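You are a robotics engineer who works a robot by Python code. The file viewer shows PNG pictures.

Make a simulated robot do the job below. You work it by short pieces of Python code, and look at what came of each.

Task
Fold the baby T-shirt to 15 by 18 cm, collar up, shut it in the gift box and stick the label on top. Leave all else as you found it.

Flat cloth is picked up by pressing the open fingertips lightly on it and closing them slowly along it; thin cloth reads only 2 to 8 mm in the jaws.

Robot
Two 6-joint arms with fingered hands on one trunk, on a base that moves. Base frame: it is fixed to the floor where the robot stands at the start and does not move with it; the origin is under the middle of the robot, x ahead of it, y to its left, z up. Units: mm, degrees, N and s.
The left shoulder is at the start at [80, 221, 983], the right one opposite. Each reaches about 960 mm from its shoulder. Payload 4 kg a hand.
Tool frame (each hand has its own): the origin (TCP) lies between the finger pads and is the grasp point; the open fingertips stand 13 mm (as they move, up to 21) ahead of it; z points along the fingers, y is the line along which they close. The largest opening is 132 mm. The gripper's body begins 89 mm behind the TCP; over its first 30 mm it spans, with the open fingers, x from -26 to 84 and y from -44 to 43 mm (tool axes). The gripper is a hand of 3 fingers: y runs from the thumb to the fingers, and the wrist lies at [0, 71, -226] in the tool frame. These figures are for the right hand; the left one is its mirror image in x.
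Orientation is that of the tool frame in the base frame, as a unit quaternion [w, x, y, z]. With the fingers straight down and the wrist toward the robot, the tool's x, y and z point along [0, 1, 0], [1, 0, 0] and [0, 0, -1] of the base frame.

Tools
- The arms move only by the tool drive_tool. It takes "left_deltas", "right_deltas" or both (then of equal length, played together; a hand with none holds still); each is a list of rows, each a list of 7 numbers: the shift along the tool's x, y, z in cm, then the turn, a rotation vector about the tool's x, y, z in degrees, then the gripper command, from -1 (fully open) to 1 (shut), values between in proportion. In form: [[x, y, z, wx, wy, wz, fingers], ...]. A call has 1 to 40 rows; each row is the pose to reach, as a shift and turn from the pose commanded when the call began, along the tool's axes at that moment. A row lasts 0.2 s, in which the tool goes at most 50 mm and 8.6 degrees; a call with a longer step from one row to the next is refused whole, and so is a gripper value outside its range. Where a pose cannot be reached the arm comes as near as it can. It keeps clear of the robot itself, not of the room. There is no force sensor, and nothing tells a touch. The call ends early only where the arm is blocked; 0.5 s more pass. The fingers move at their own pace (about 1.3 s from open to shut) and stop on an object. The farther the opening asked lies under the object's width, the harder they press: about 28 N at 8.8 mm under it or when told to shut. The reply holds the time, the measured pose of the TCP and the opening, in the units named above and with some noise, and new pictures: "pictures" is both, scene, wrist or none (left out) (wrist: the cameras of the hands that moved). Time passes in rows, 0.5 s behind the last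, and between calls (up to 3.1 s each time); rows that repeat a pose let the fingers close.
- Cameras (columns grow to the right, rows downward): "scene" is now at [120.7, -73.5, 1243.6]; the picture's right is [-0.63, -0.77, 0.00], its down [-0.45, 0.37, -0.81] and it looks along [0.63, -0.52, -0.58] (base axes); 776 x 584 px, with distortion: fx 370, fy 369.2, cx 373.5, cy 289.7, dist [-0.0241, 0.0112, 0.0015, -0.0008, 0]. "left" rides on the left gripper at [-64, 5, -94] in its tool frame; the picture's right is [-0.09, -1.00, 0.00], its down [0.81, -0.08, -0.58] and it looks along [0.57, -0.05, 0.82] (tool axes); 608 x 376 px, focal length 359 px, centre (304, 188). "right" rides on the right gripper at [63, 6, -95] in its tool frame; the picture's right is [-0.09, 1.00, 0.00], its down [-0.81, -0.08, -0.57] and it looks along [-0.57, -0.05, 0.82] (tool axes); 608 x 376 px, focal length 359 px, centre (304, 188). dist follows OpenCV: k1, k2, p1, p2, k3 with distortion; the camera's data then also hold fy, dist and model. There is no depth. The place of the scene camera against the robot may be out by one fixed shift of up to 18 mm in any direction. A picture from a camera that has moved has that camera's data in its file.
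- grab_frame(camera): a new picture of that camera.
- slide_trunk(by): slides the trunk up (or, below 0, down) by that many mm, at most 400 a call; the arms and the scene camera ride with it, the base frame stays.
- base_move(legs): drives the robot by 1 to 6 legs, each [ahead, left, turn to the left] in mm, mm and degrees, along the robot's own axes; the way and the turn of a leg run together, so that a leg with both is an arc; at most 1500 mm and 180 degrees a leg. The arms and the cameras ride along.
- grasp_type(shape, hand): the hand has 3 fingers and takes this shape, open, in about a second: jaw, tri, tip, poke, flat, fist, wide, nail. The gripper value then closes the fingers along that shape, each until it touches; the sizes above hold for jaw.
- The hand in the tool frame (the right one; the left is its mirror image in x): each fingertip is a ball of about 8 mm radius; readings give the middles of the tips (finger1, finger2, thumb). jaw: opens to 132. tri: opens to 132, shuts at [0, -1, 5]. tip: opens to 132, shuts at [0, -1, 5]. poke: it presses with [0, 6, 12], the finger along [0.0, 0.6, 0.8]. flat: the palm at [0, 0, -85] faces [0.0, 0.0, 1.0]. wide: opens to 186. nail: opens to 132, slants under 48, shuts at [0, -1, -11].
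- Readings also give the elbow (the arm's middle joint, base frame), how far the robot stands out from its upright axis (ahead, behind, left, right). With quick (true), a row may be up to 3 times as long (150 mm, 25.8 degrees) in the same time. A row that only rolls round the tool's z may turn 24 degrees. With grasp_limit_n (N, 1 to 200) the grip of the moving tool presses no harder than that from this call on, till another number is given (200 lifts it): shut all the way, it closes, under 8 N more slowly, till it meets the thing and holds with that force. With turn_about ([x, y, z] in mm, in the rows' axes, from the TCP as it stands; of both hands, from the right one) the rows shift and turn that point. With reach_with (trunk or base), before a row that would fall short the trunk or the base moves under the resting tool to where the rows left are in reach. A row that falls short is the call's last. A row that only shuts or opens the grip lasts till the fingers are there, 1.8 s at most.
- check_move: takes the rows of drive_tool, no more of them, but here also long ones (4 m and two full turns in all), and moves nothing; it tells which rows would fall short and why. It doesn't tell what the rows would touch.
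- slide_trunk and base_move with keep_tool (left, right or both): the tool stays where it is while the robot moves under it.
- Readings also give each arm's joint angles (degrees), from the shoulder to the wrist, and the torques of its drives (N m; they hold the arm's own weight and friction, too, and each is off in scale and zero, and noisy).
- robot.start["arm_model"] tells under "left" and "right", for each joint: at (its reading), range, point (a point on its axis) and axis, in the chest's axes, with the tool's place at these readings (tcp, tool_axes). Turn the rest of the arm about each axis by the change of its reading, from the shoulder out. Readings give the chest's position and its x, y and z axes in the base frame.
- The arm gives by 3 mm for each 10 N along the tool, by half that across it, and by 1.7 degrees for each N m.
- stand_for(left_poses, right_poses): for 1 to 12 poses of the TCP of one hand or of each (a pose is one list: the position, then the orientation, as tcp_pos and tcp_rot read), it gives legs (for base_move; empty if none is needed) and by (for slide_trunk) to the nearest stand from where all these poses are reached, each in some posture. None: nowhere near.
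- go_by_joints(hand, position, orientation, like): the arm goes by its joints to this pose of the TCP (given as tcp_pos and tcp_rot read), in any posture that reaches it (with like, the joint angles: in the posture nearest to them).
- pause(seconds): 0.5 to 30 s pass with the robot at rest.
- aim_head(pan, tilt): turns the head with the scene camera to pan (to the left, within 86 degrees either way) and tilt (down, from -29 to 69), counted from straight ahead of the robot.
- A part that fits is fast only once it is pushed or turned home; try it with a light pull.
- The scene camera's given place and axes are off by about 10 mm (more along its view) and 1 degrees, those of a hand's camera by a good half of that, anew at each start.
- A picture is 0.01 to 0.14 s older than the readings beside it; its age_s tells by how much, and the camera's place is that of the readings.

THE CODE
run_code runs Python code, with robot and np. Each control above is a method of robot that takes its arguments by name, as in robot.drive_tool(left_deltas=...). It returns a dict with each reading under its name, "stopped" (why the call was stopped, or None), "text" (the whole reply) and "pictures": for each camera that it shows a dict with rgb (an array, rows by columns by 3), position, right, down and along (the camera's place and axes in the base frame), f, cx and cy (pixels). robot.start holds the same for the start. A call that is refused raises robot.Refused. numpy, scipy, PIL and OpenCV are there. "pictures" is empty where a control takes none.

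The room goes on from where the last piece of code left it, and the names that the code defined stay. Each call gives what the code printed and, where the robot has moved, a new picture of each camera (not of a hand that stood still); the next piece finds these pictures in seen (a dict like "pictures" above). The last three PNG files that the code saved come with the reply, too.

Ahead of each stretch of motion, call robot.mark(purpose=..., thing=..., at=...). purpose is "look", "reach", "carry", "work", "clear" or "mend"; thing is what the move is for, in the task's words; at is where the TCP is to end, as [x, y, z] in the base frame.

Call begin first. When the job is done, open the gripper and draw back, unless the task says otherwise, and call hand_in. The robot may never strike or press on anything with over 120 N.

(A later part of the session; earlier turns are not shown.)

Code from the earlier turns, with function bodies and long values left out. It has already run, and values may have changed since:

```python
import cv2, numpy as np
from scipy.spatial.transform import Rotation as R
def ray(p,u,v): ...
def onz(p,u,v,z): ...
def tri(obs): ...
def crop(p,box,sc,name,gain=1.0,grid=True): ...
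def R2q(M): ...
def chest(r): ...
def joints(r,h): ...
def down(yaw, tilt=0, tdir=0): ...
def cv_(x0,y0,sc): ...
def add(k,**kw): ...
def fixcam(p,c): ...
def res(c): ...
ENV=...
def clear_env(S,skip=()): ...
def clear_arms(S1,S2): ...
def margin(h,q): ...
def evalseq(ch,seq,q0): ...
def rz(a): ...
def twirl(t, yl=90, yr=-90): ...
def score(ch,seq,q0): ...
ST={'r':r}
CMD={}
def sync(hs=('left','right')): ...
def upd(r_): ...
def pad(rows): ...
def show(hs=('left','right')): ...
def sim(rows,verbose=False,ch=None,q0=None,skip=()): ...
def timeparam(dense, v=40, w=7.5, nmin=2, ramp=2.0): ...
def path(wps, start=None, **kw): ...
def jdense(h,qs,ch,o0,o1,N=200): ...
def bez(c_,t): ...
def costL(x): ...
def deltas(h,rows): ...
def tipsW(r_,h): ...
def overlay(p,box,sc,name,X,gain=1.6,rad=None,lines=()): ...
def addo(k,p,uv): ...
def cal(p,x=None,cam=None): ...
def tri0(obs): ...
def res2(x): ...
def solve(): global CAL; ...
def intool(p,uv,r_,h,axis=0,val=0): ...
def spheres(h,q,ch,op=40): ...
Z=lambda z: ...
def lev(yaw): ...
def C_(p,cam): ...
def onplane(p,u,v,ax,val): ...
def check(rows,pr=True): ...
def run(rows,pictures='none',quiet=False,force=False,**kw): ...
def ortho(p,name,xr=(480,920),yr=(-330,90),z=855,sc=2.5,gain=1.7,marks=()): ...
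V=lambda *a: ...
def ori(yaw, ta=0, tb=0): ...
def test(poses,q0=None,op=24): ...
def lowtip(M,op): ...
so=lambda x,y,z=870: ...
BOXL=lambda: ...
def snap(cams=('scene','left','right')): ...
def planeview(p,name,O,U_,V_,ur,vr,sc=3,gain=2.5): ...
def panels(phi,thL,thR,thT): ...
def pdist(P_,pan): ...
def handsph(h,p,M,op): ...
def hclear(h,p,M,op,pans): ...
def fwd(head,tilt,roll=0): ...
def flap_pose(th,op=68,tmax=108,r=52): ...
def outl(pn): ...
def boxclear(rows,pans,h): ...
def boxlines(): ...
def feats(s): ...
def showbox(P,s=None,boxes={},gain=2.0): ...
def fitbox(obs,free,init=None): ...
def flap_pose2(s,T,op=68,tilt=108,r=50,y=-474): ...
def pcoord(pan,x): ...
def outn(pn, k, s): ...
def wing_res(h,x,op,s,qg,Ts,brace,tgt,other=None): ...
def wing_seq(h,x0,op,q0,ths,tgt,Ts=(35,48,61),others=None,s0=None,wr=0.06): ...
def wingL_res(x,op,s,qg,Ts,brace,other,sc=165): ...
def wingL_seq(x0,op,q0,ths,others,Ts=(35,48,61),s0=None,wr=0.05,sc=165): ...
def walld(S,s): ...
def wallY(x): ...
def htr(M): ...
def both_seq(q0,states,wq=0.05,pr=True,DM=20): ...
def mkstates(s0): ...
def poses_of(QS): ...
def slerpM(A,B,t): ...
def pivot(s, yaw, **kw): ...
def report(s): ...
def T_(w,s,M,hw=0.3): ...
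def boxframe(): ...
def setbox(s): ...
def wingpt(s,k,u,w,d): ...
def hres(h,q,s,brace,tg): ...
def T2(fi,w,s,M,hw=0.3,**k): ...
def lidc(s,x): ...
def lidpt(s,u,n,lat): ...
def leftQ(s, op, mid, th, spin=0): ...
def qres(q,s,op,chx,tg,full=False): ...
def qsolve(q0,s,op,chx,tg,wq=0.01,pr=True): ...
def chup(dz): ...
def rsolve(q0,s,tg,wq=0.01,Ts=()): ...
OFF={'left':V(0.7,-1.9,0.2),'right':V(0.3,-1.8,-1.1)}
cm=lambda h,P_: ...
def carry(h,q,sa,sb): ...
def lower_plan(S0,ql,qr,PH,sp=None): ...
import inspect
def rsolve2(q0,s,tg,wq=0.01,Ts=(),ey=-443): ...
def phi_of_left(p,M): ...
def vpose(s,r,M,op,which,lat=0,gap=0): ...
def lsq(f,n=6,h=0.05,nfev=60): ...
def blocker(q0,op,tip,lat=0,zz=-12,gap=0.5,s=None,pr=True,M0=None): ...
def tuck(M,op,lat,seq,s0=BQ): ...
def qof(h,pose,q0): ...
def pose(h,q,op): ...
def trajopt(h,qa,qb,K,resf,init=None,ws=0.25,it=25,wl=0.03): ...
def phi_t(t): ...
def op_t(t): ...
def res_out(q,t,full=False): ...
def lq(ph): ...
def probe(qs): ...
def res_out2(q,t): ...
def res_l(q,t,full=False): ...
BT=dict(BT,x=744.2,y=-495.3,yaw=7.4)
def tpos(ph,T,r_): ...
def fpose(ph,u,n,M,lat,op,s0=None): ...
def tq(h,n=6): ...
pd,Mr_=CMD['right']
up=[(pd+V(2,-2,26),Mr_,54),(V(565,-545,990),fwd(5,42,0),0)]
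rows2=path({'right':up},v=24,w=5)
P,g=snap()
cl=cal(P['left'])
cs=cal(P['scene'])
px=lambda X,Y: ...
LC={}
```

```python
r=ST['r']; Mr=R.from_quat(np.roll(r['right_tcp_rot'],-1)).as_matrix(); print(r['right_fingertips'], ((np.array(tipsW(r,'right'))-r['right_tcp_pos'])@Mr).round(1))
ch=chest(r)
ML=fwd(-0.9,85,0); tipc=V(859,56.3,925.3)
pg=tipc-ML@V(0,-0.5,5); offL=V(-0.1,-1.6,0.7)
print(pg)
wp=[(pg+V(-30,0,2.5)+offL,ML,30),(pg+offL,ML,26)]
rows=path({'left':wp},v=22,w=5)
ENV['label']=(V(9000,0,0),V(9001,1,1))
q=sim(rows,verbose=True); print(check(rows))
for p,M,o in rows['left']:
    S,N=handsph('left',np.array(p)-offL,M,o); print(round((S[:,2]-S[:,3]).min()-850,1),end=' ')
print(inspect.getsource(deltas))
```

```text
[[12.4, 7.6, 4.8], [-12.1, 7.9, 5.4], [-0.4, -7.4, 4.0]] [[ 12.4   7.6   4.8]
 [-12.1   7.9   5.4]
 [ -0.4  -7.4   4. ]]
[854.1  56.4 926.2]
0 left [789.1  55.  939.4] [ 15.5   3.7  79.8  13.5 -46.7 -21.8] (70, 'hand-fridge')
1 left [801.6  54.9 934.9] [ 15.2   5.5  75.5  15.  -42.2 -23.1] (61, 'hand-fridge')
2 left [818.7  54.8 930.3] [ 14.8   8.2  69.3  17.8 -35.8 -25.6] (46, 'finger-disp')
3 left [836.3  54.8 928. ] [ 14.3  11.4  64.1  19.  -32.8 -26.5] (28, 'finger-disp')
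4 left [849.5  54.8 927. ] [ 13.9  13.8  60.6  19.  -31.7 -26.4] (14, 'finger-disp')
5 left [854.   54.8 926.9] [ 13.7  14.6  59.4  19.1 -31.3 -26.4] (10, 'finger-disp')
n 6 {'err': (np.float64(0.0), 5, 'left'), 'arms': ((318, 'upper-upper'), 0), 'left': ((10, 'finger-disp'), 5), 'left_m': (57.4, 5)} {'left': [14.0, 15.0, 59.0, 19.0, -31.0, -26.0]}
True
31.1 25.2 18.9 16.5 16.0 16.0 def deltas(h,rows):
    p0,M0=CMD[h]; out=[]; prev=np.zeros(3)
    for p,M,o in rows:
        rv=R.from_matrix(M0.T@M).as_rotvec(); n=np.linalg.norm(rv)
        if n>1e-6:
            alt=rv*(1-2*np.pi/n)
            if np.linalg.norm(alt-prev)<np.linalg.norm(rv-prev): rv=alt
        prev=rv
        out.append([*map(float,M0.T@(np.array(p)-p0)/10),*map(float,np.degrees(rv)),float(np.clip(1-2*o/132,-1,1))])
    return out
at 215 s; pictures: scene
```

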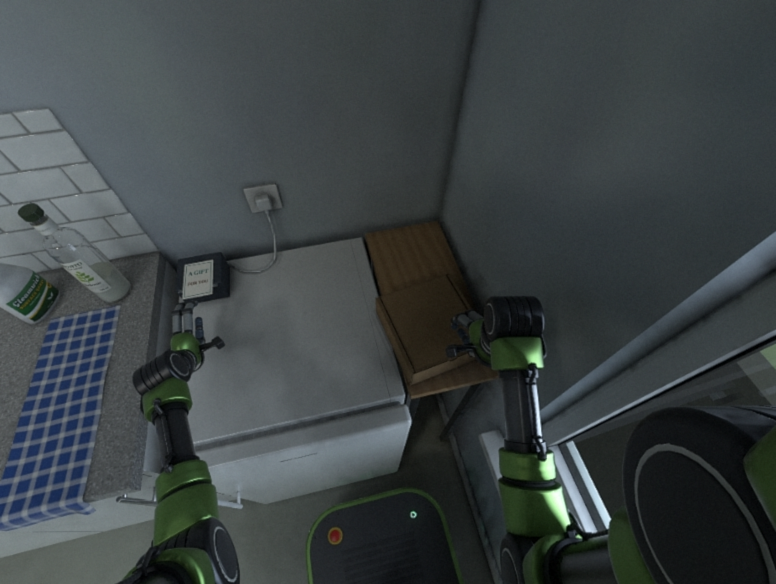

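```python
pg=tipc-ML@V(0,0,4.6)
wp=[(pg+V(-30,0,2.5)+offL,ML,30),(pg+offL,ML,24)]
rows=path({'left':wp},v=22,w=5)
robot.mark(purpose='reach',thing='label',at=[float(x) for x in pg])
r=run(rows)
P,g=snap(('scene','left')); cl=cal(P['left'])
lab=[LC['FR'],LC['FL'],LC['BL'],LC['BL']+LC['FR']-LC['FL'],LC['FR']]
tp=np.array(tipsW(r,'left')); print(tp)
overlay(cl,(150,0,460,376),3,'l.png',list(tp),gain=1.5,rad=8,lines=[lab[:3]])
```

```text
left [854.3  55.5 925.7] off [-0.   0.7 -0.7] ang 0.1 w 22.1 q [ 14.   14.6  59.5  19.7 -31.5 -27.3] tq [0.21, 14.16, 7.36, 0.1, 0.69, 0.08]
t 217.1 chest [116.5, -263.4, 1500.9] stopped None
[[861.4  44.2 943. ]
 [861.2  67.  944.4]
 [856.6  55.9 906.2]]
at 217 s; pictures: scene, left, l.png
```

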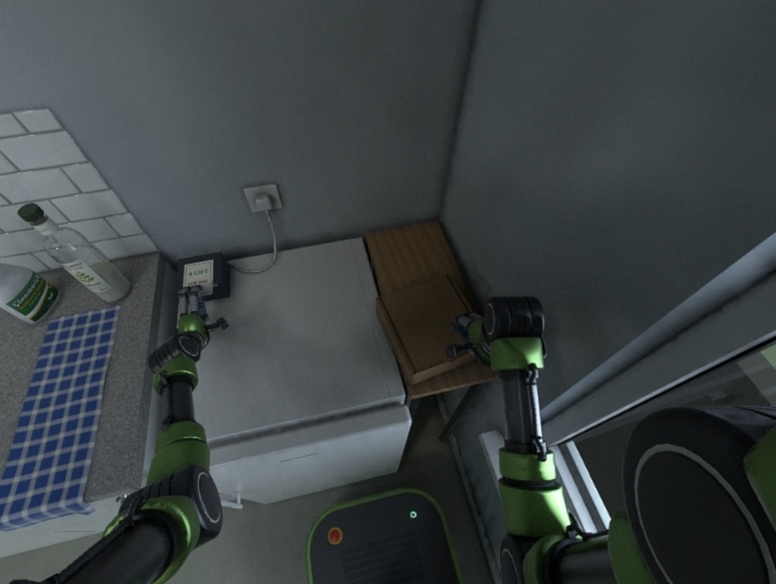

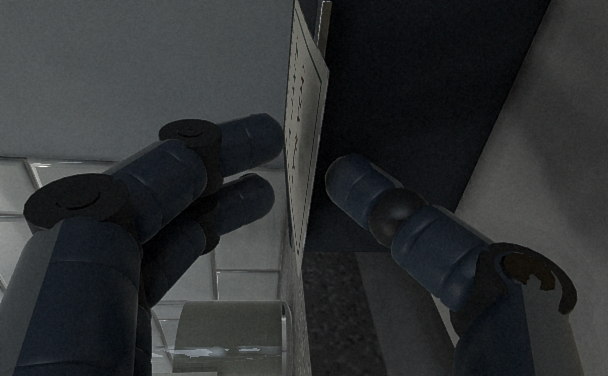

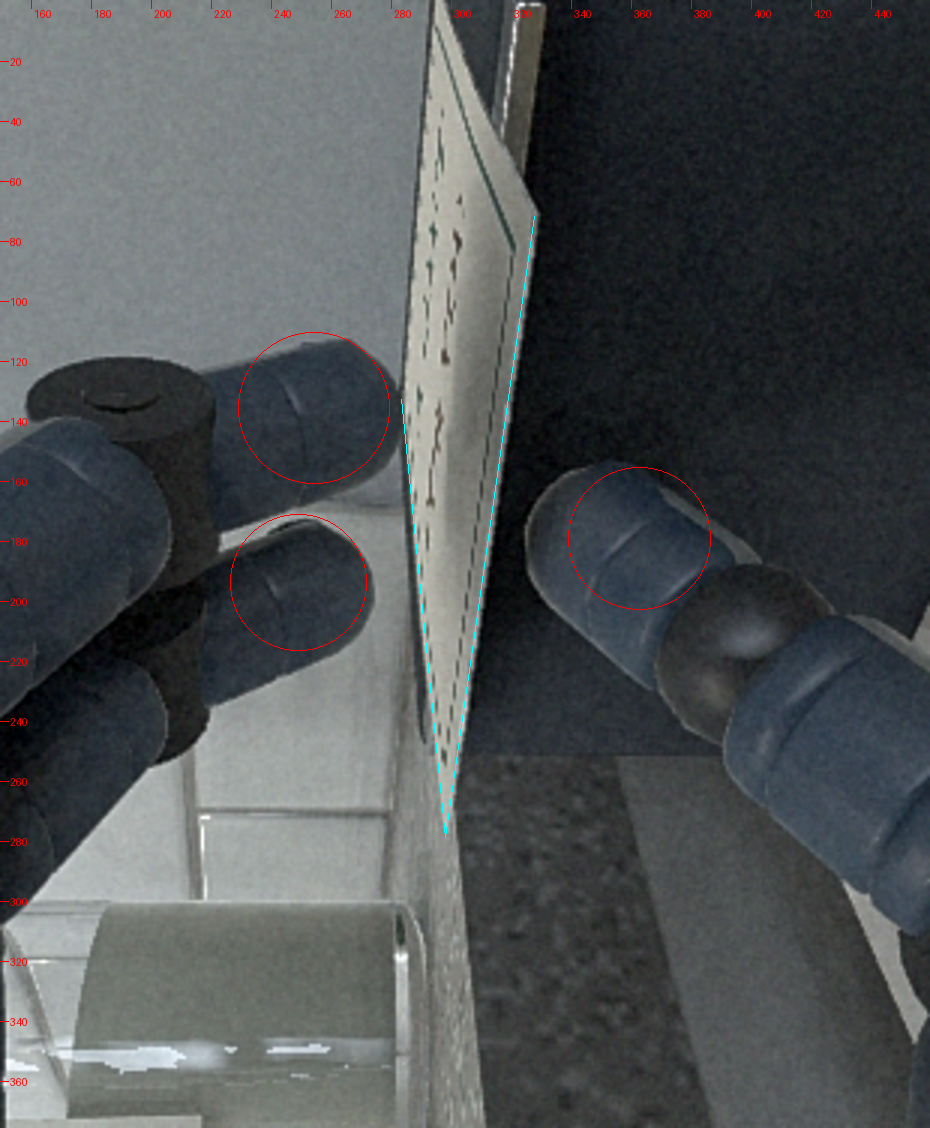

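```python
def peelpose(s,th,tl_):
    L=14+s; c=V(873+s-L*np.cos(np.radians(th)),56.3-0.015*s,925.5+L*np.sin(np.radians(th))); M=fwd(-0.9,tl_,0)
    return (c-M@V(0,0,4.6)+offL,M,0)
p_,M_=CMD['left']
robot.mark(purpose='work',thing='label',at=[float(x) for x in peelpose(25,45,66)[0]])
r=run({'left':[(p_,M_,0),(p_,M_,0)]},grasp_limit_n=18)
print(r['left_fingertips'])
g0=robot.grab_frame(camera='left'); crop(g0['pictures']['left'],(150,0,460,376),2.4,'a.png',1.5)
rows=path({'left':[peelpose(3,22,82),peelpose(11,37,75),peelpose(25,45,66)]},v=8,w=4)
q=sim(rows)
r=run(rows)
P,g=snap(('scene','left')); crop(P['left'],(150,0,460,376),2.4,'l.png',1.5); overlay(cal(P['scene']),(150,235,250,335),9,'s.png',[],gain=1.3,lines=[lab])
```

```text
left [855.2  55.7 926.2] off [ 0.9  0.9 -0.2] ang 0.3 w 0.0 q [ 14.   14.7  59.4  19.8 -31.5 -27.4] tq [1.01, 11.99, 6.03, 0.11, 0.41, 0.05]
t 218.8 chest [116.9, -263.6, 1500.9] stopped None
[[-11.8, 7.0, 5.1], [12.1, 7.6, 4.7], [0.2, -6.4, 3.2]]
n 7 {'err': (np.float64(0.0), 6, 'left'), 'arms': ((318, 'upper-upper'), 0), 'left': ((6, 'finger-disp'), 2), 'left_m': (52.0, 6)} {'left': [12.0, 19.0, 69.0, 6.0, -63.0, -14.0]}
left [866.1  55.7 954.5] off [-0.   1.3 -1.1] ang 0.3 w 0.0 q [ 12.5  19.3  69.1   6.3 -63.  -14.5] tq [0.89, 15.24, 7.65, 0.05, 0.61, 0.06]
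t 221.1 chest [117.1, -263.4, 1500.9] stopped None
at 221 s; pictures: scene, left, a.png, l.png, s.png
```

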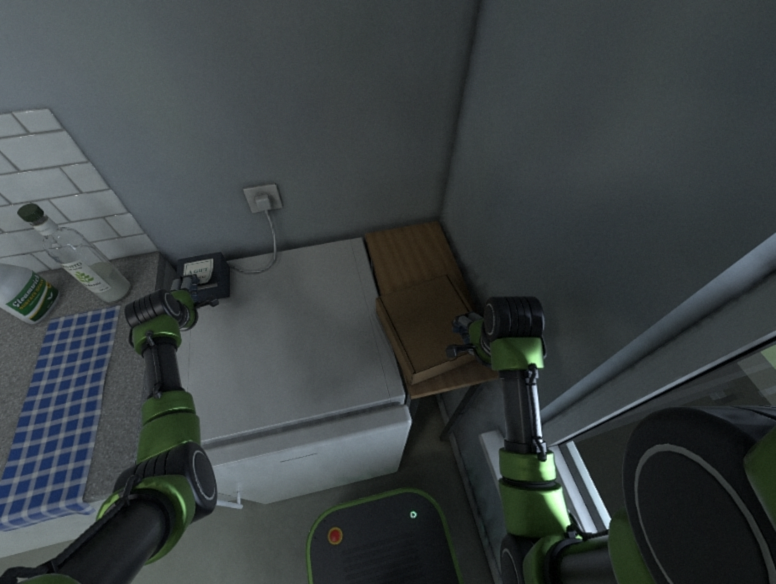

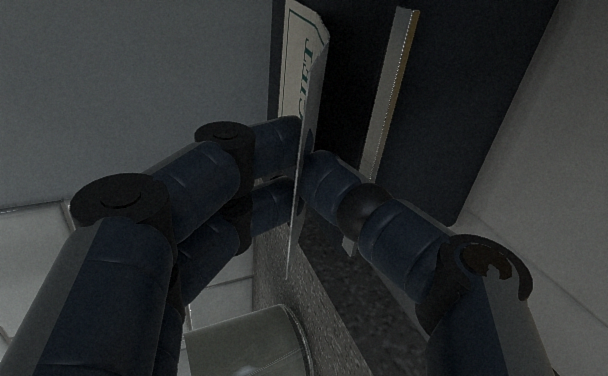

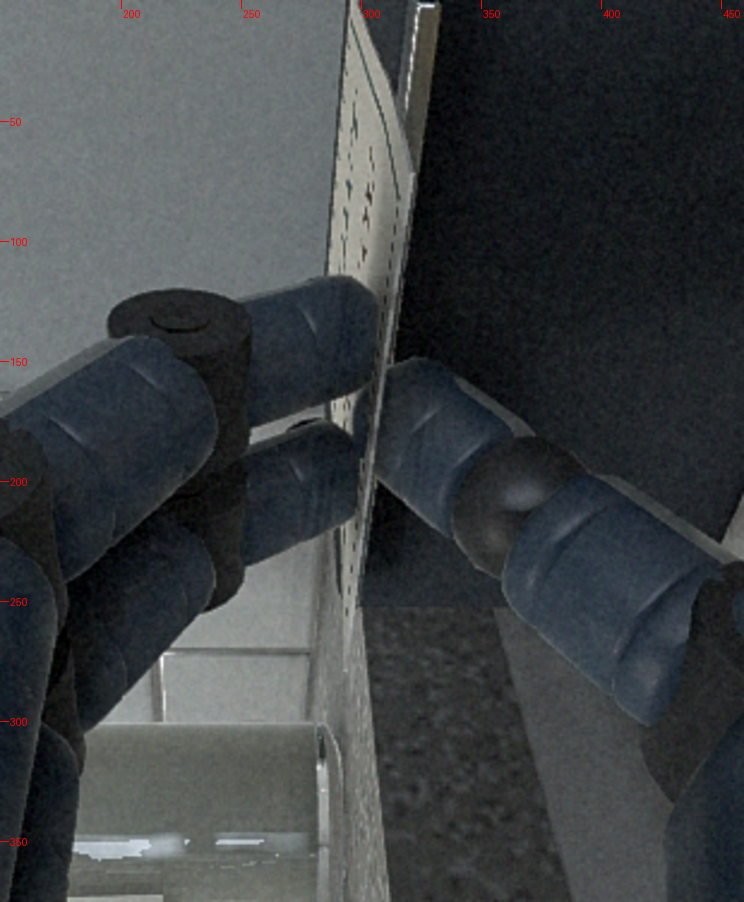

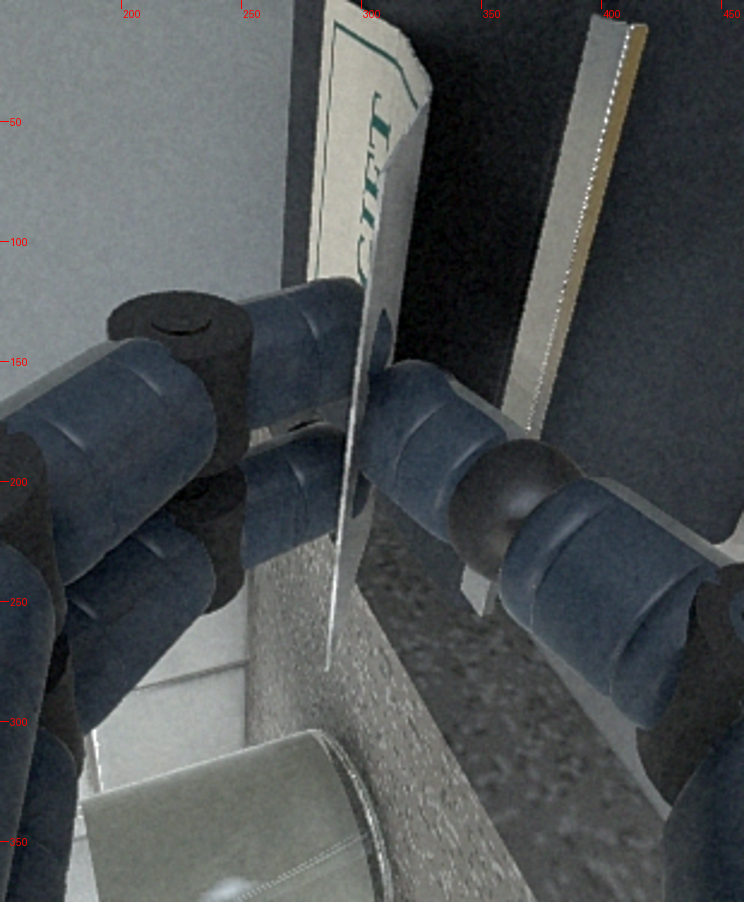

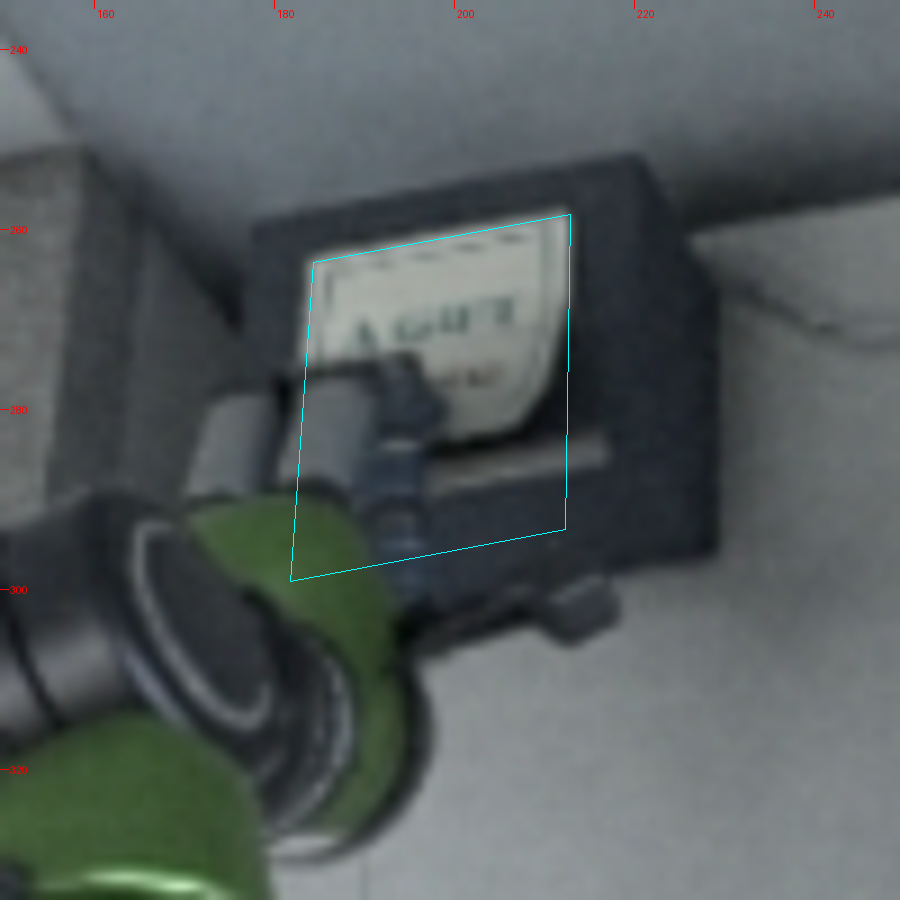

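```python
wp=[peelpose(50,44,60),peelpose(75,44,55),peelpose(92,46,52)]
wp.append((wp[-1][0]+V(-12,-6,42),fwd(-3,54,0),0))
print([w[0].round() for w in wp])
rows=path({'left':wp},v=14,w=4); q=sim(rows)
robot.mark(purpose='work',thing='label',at=[float(x) for x in wp[-1][0]])
r=run(rows)
P,g=snap(('scene','left')); crop(P['left'],(150,0,460,376),2.4,'l.png',1.5); overlay(cal(P['scene']),(130,200,250,320),8,'s.png',[],gain=1.3,lines=[lab])
```

```text
[array([873.,  54., 973.]), array([880.,  54., 991.]), array([ 888.,   53., 1005.]), array([ 876.,   47., 1047.])]
n 10 {'err': (np.float64(0.0), 9, 'left'), 'arms': ((318, 'upper-upper'), 0), 'left': ((15, 'finger-disp'), 0), 'left_m': (23.6, 9)} {'left': [11.0, 27.0, 78.0, 3.0, -91.0, -13.0]}
left [ 874.9   48.6 1046.7] off [-0.7  1.2 -0.6] ang 0.4 w 0.0 q [ 11.2  27.2  78.1   3.3 -91.9 -12.8] tq [0.54, 17.13, 7.93, 0.12, 0.32, -0.02]
t 223.7 chest [117.1, -263.4, 1500.9] stopped None
at 224 s; pictures: scene, left, l.png, s.png
```

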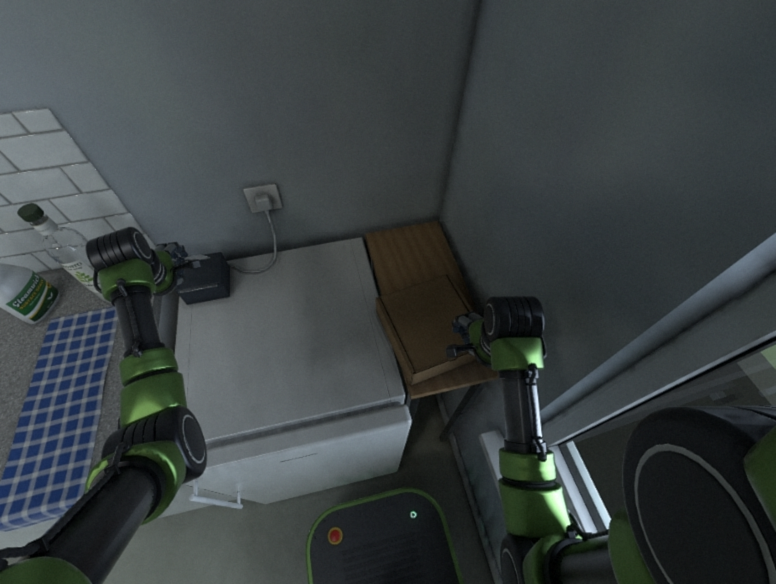

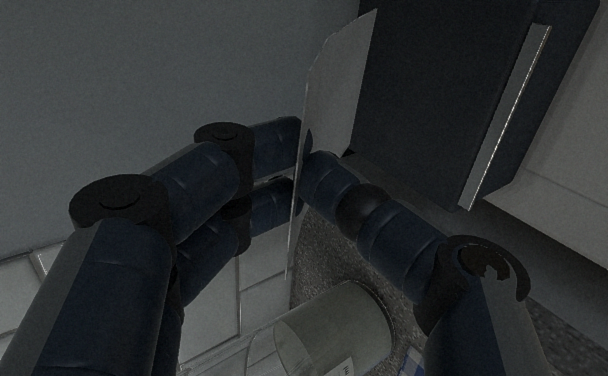

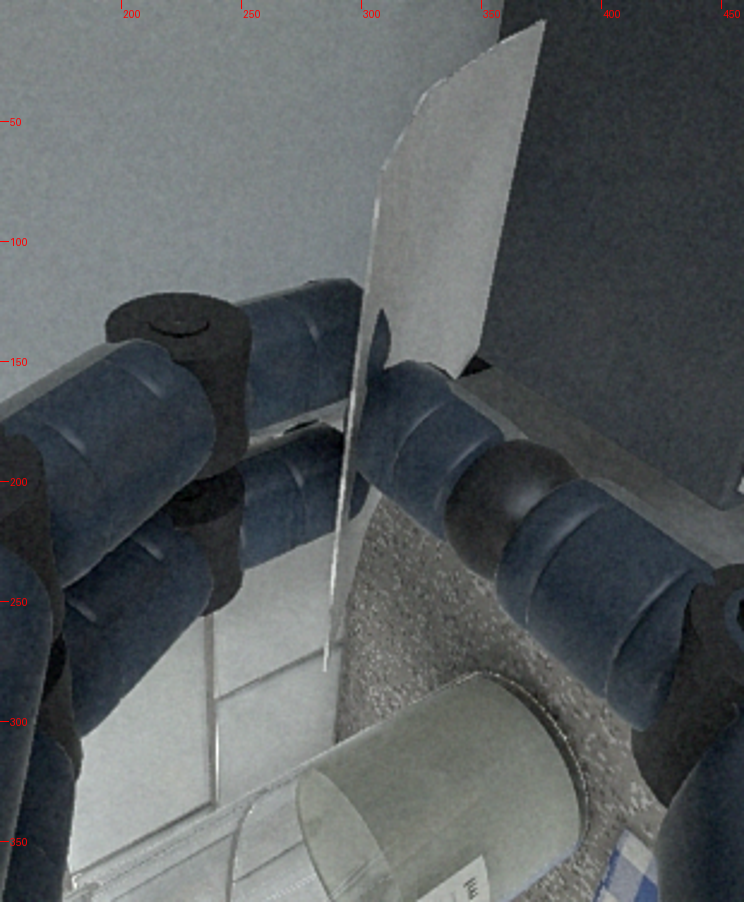

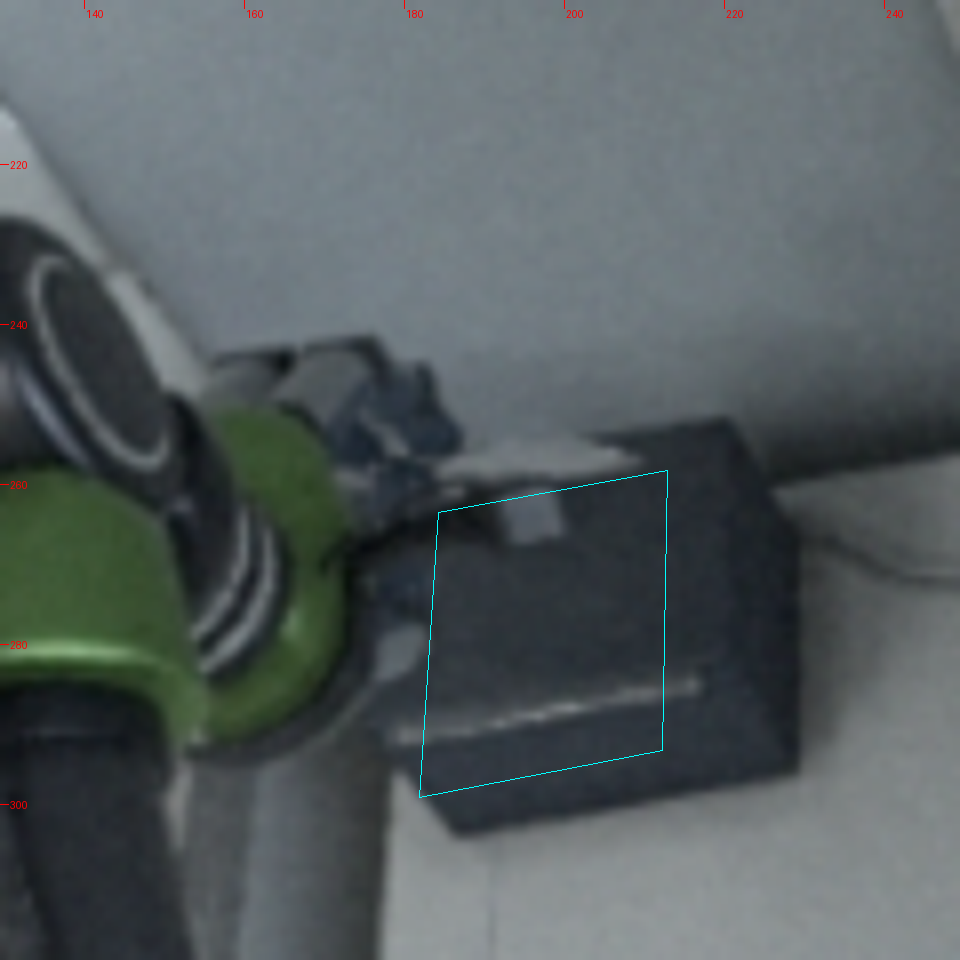

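```python
cl=cal(P['left']); r=ST['r']; Mq=R.from_quat(np.roll(r['left_tcp_rot'],-1)).as_matrix(); pq=np.array(r['left_tcp_pos'])
def ontool(uv,xt):
    d=ray(cl,*uv); O=np.array(cl['position']); t=(xt-(O-pq)@Mq[:,0])/(d@Mq[:,0]); return (O+t*d-pq)@Mq
E=[ontool(uv,-37.7) for uv in((307,83),(310,70),(326.5,38),(350,23),(376.5,8))]
for e in E: print(e.round(1))
print('far left',ontool((349,144),39.1).round(1),'near left',ontool((285,280),39.1).round(1),'len',np.linalg.norm(np.diff(E,axis=0),axis=1).sum())
```

```text
[-37.7   3.2 -15.2]
[-37.7   2.4  -5.6]
[-37.7  -3.2  29.7]
[-37.7 -14.   58.9]
[-37.7 -31.9 104.2]
far left [ 39.1 -31.1 102. ] near left [39.1  3.2 -8.2] len 125.16368627621262
at 224 s; pictures: none, as the robot has not moved
```

```python
ch=chest(ST['r']); BC=dict(BT,x=743.,y=-494.2,yaw=7.4,phi=0.,T=90.); setbox(BC); o_,B_=boxframe(); ZL=925.4
def lidxy(u,lat,h): p=o_+B_@V(-u,lat,0); p[2]=ZL+h; return p
def laypose(d,h,tl_,op=0):
    M=fwd(BC['yaw']-90,tl_,0); return (lidxy(107,-58.5+d,h)-M@V(0,0,4.6)+OFF['left'],M,op)
p0,M0_=CMD['left']
hov=laypose(82,80,75)
wp=[(V(825,-40,1062),fwd(-18,60,0),0),(V(715,-250,1055),fwd(-55,70,0),0),(hov[0]+V(6,40,18),fwd(-78,74,0),0),hov]
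rows=path({'left':wp},v=42,w=7); q=sim(rows); print(check(rows))
for p,M,o in rows['left']: print((np.array(p)+M@V(0,-36,102)).round(),end=' ')
robot.mark(purpose='carry',thing='label',at=[float(x) for x in hov[0]])
r=run(rows)
P,g=snap()
tgt=[lidxy(107+a,b,0) for a,b in((-38.5,-58.5),(38.5,-58.5),(38.5,58.5),(-38.5,58.5),(-38.5,-58.5))]
ol=[lidxy(a,b,0) for a,b in((0,-91),(215,-91),(215,91),(0,91),(0,-91))]
overlay(cal(P['scene']),(330,250,510,400),6,'s.png',[],gain=1.8,lines=[tgt,ol])
overlay(cal(P['left']),(0,0,608,376),1.8,'l.png',[],gain=1.4,lines=[tgt[:2],ol[:2]])
overlay(cal(P['right']),(0,0,608,376),1.8,'r.png',[],gain=1.4,lines=[tgt[:2],ol[:2]])
```

```text
n 17 {'err': (np.float64(0.0), 16, 'left'), 'arms': ((45, 'finger-finger'), 16), 'left': ((104, 'finger-disp'), 0), 'left_m': (22.6, 2)} {'left': [-30.0, 15.0, 79.0, 28.0, -73.0, -56.0]}
True
[933.  35. 961.] [921.   5. 970.] [903. -36. 977.] [885. -77. 981.] [ 866. -118.  982.] [ 844. -162.  984.] [ 822. -204.  985.] [ 800. -247.  985.] [ 778. -290.  986.] [ 756. -332.  986.] [ 735. -373.  983.] [ 715. -413.  980.] [ 694. -452.  975.] [ 675. -492.  969.] [ 657. -533.  961.] [ 648. -562.  951.] [ 645. -571.  946.] left [ 632.6 -481.8 1006.8] off [-1.4  0.4  0. ] ang 0.2 w 0.0 q [-29.7  14.2  80.1  28.  -73.  -55.4] tq [0.8, 13.82, 7.49, 0.58, 0.52, -0.03]
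t 228.1 chest [116.4, -264.7, 1500.9] stopped None
at 228 s; pictures: scene, left, s.png, l.png, r.png
```

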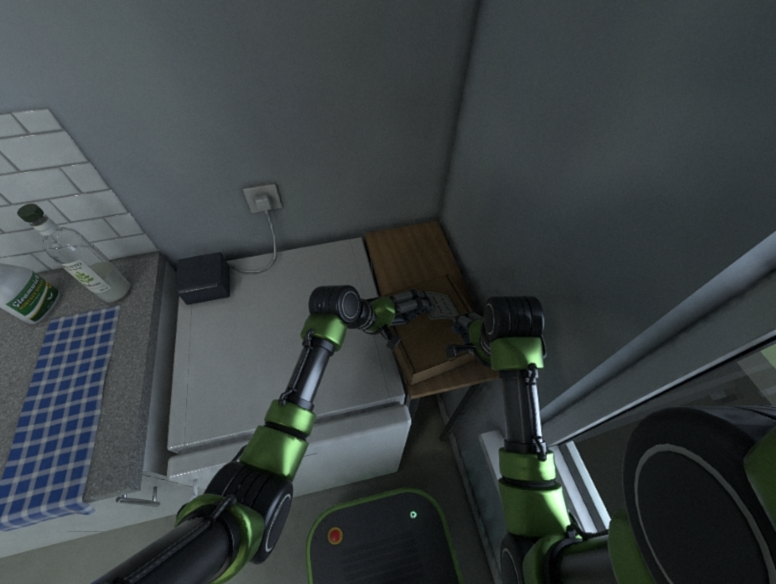

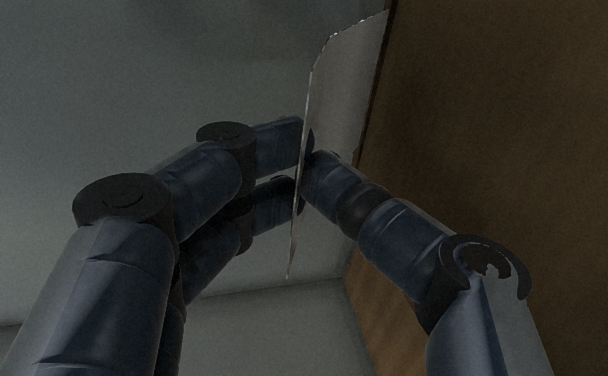

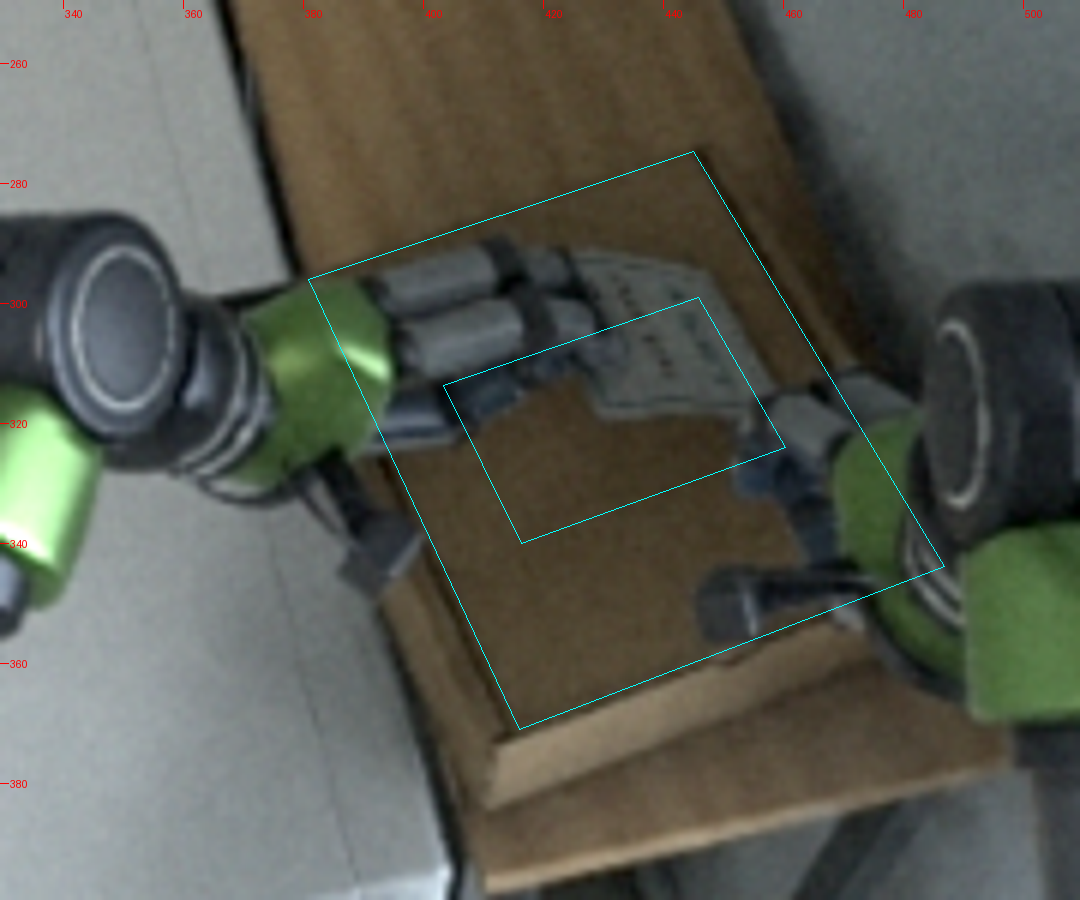

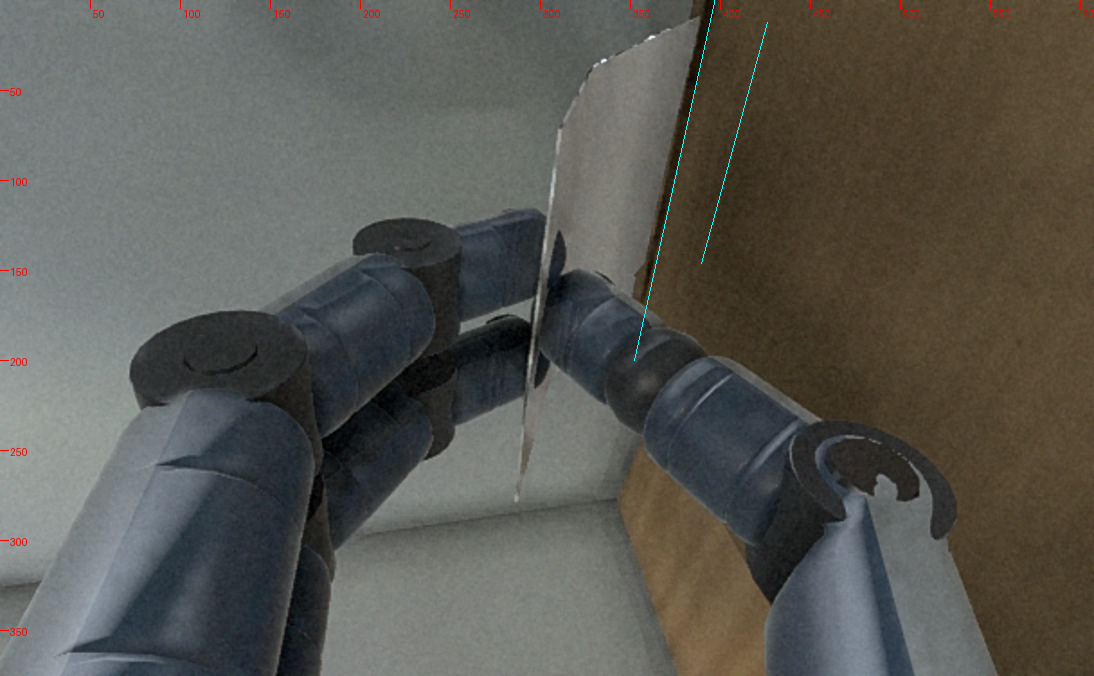

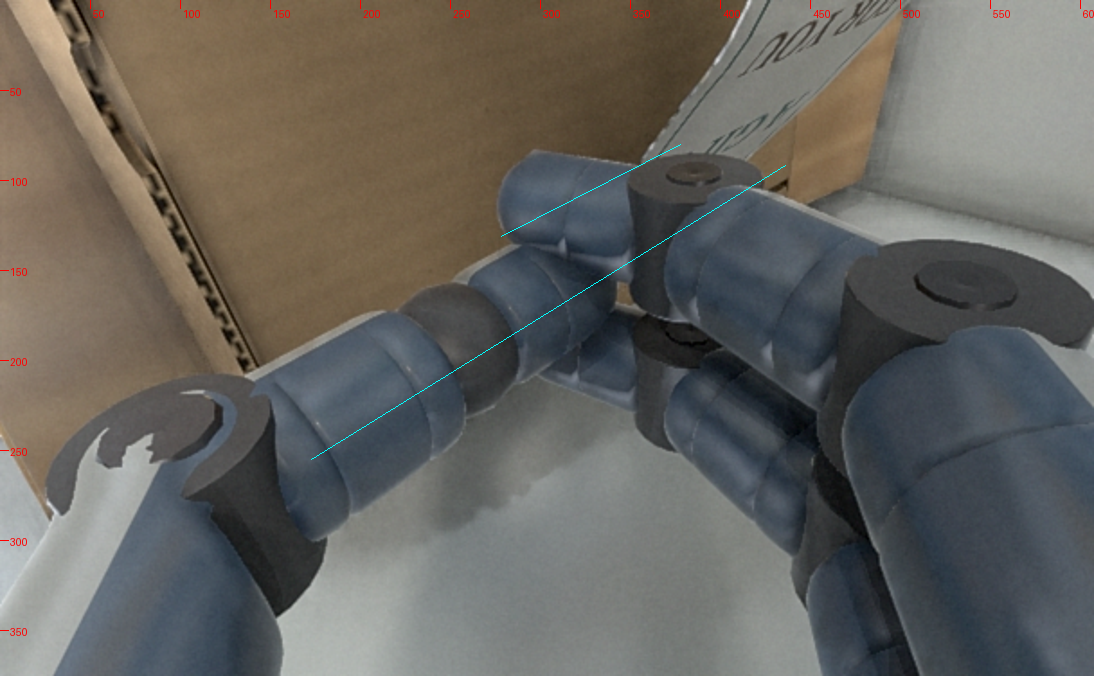

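```python
cl=cal(P['left']); r=ST['r']; Mq=R.from_quat(np.roll(r['left_tcp_rot'],-1)).as_matrix(); pq=np.array(r['left_tcp_pos'])
E=[ontool(uv,-37.7) for uv in((307,83),(311,69),(328,37),(362,20),(388,9))]+[ontool((355,152),39.1),ontool((287,279),39.1)]
for e in E: W=pq+Mq@e; b=(W-o_)@B_; print(e.round(1),'u',round(-b[0],1),'lat',round(b[1],1),'h',round(W[2]-ZL,1))
print(r['right_fingertips'],r['left_fingertips'],r['right_grip_width'])
```

```text
[-37.7   3.6 -16.4] u 145.6 lat 41.4 h 89.0
[-37.7   2.6  -6.1] u 145.6 lat 31.7 h 85.4
[-37.7  -3.4  29.1] u 145.5 lat -0.7 h 70.5
[-37.7 -19.2  64.8] u 145.4 lat -31.1 h 45.9
[-37.7 -36.8 100.9] u 145.2 lat -61.4 h 19.6
[ 39.1 -33.4  91.6] u 68.5 lat -53.2 h 25.4
[39.1  2.9 -7.8] u 68.8 lat 33.4 h 86.3
[[11.8, 1.3, 3.1], [-12.0, 2.2, 3.1], [0.0, 0.8, -0.5]] [[-12.3, 5.9, 5.1], [11.4, 6.7, 4.8], [-0.5, -6.3, 2.6]] 0.0
at 228 s; pictures: none, as the robot has not moved
```

```python
wp=[laypose(82,58,75),laypose(92,44,67),laypose(97.5,31,58),laypose(99,23,50)]
rows=path({'left':wp},v=10,w=4); q=sim(rows); pn=setbox(BC)
for p,M,o in rows['left']:
    S,N=handsph('left',np.array(p)-OFF['left'],M,0); i=(S[:,2]-S[:,3]).argmin(); print(round((S[i,2]-S[i,3])-ZL,1),N[i],end='; ')
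robot.mark(purpose='carry',thing='label',at=[float(x) for x in wp[-1][0]])
r=run(rows)
P,g=snap()
def views(P):
    overlay(cal(P['scene']),(340,250,510,400),6,'s.png',[],gain=1.8,lines=[tgt])
    crop(P['left'],(0,0,608,376),1.8,'l.png',1.4); crop(P['right'],(0,0,608,376),1.8,'r.png',1.4)
views(P)
```

```text
n 11 {'err': (np.float64(0.0), 10, 'left'), 'arms': ((46, 'finger-finger'), 0), 'left': ((125, 'hand-fridge'), 3), 'left_m': (27.6, 10)} {'left': [-35.0, 21.0, 73.0, 7.0, -87.0, -47.0]}
33.8 th_2; 26.8 th_2; 17.4 th_2; 12.1 th_2; 9.7 th_2; 7.9 th_2; 6.4 th_2; 5.9 th_2; 4.4 th_1; 3.5 th_1; 3.3 th_1; left [ 631.3 -465.4  950.9] off [-0.6  0.8 -0.7] ang 0.2 w 0.0 q [-34.5  20.3  74.2   7.5 -87.4 -47.2] tq [0.02, 15.62, 7.36, 0.13, 0.15, 0.03]
t 230.7 chest [116.5, -264.9, 1500.9] stopped None
at 231 s; pictures: scene, left, s.png, l.png, r.png
```

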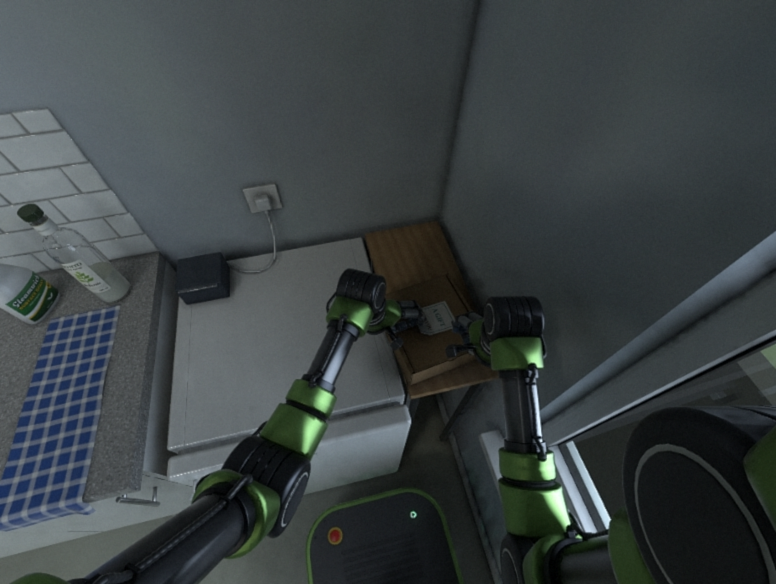

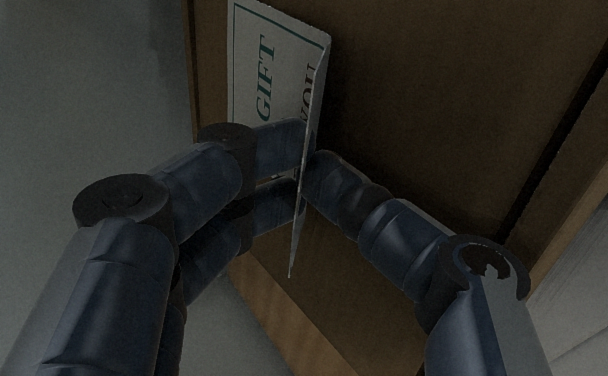

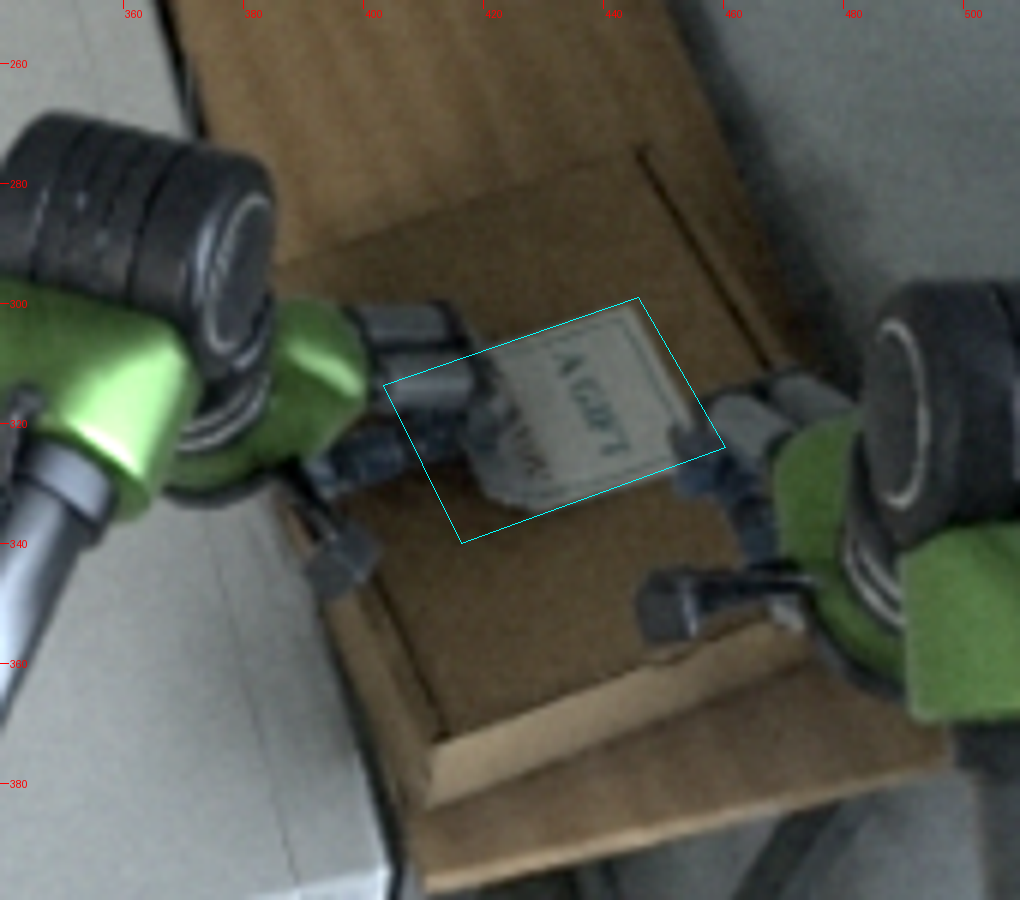

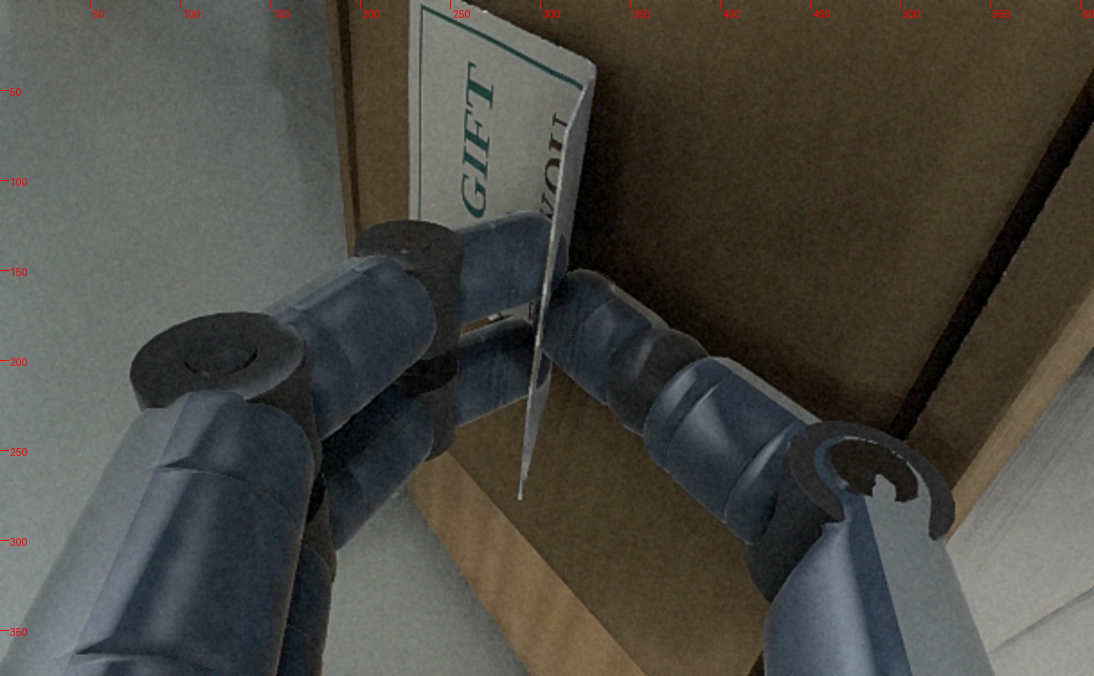

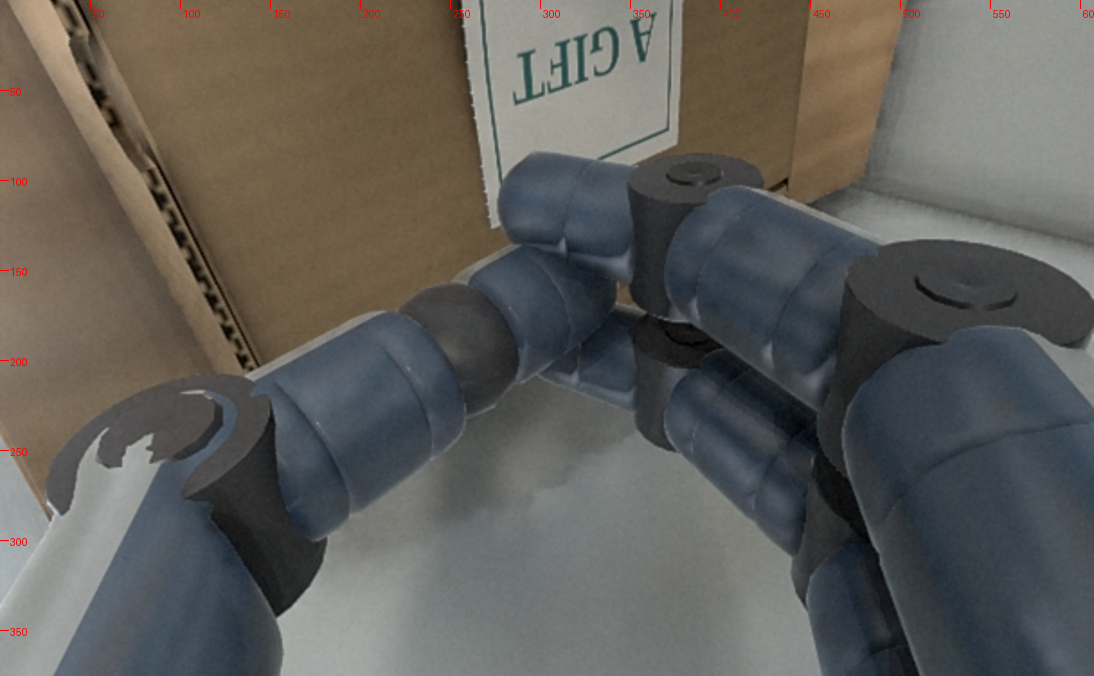

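```python
MP=fwd(BC['yaw'],38,0)
def prs(u,lat,h): # h: height of the fingertips' undersides over the lid; lid sinks a little toward the front
    return (lidxy(u,lat,8.2+h-0.018*(u-107))-MP@V(0,1.7,3.1)+OFF['right'],MP,0)
wp=[prs(113,-34,26),prs(107,-33,6),prs(107,-33,-2.5)]
rows=path({'right':wp},v=20,w=5); q=sim(rows)
SL,NL=handsph('left',CMD['left'][0]-OFF['left'],CMD['left'][1],0)
mn=1e9
for p,M,o in rows['right']:
    S,N=handsph('right',np.array(p)-OFF['right'],M,0); D=np.linalg.norm(S[:,None,:3]-SL[None,:,:3],axis=2)-S[:,3,None]-SL[None,:,3]; i,j=np.unravel_index(D.argmin(),D.shape); mn=min(mn,D.min()); print(round(D.min()),N[i],NL[j],end='; ')
if mn>10 and check(rows):
    robot.mark(purpose='work',thing='label',at=[float(x) for x in wp[-1][0]])
    r=run(rows); print(r['right_fingertips'])
    P,g=snap(); views(P)
```

```text
n 8 {'err': (np.float64(0.0), 7, 'right'), 'arms': ((21, 'finger-cam'), 7), 'right': ((51, 'fore-rwall'), 4), 'right_m': (6.9, 2)} {'right': [10.0, -2.0, 103.0, -1.0, -103.0, -18.0]}
54 f1tip f1_1; 47 f1tip f1_1; 41 f1_0 f1_1; 38 f1_0 f1_1; 41 f1_0 f2_1; 28 cam f1_2; 23 cam f1_2; 23 cam f1_2; right [ 638.3 -542.   934.3] off [0.1 0.9 2.9] ang 0.1 w 0.0 q [   9.7   -1.8  103.4   -0.7 -103.2  -17.9] tq [-0.33, 7.02, 5.23, -0.32, 0.09, 0.04]
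t 232.8 chest [115.9, -264.7, 1501.0] stopped None
[[12.4, 1.9, 2.9], [-12.0, 2.2, 3.1], [0.0, 0.8, -0.5]]
at 233 s; pictures: scene, right, s.png, l.png, r.png
```

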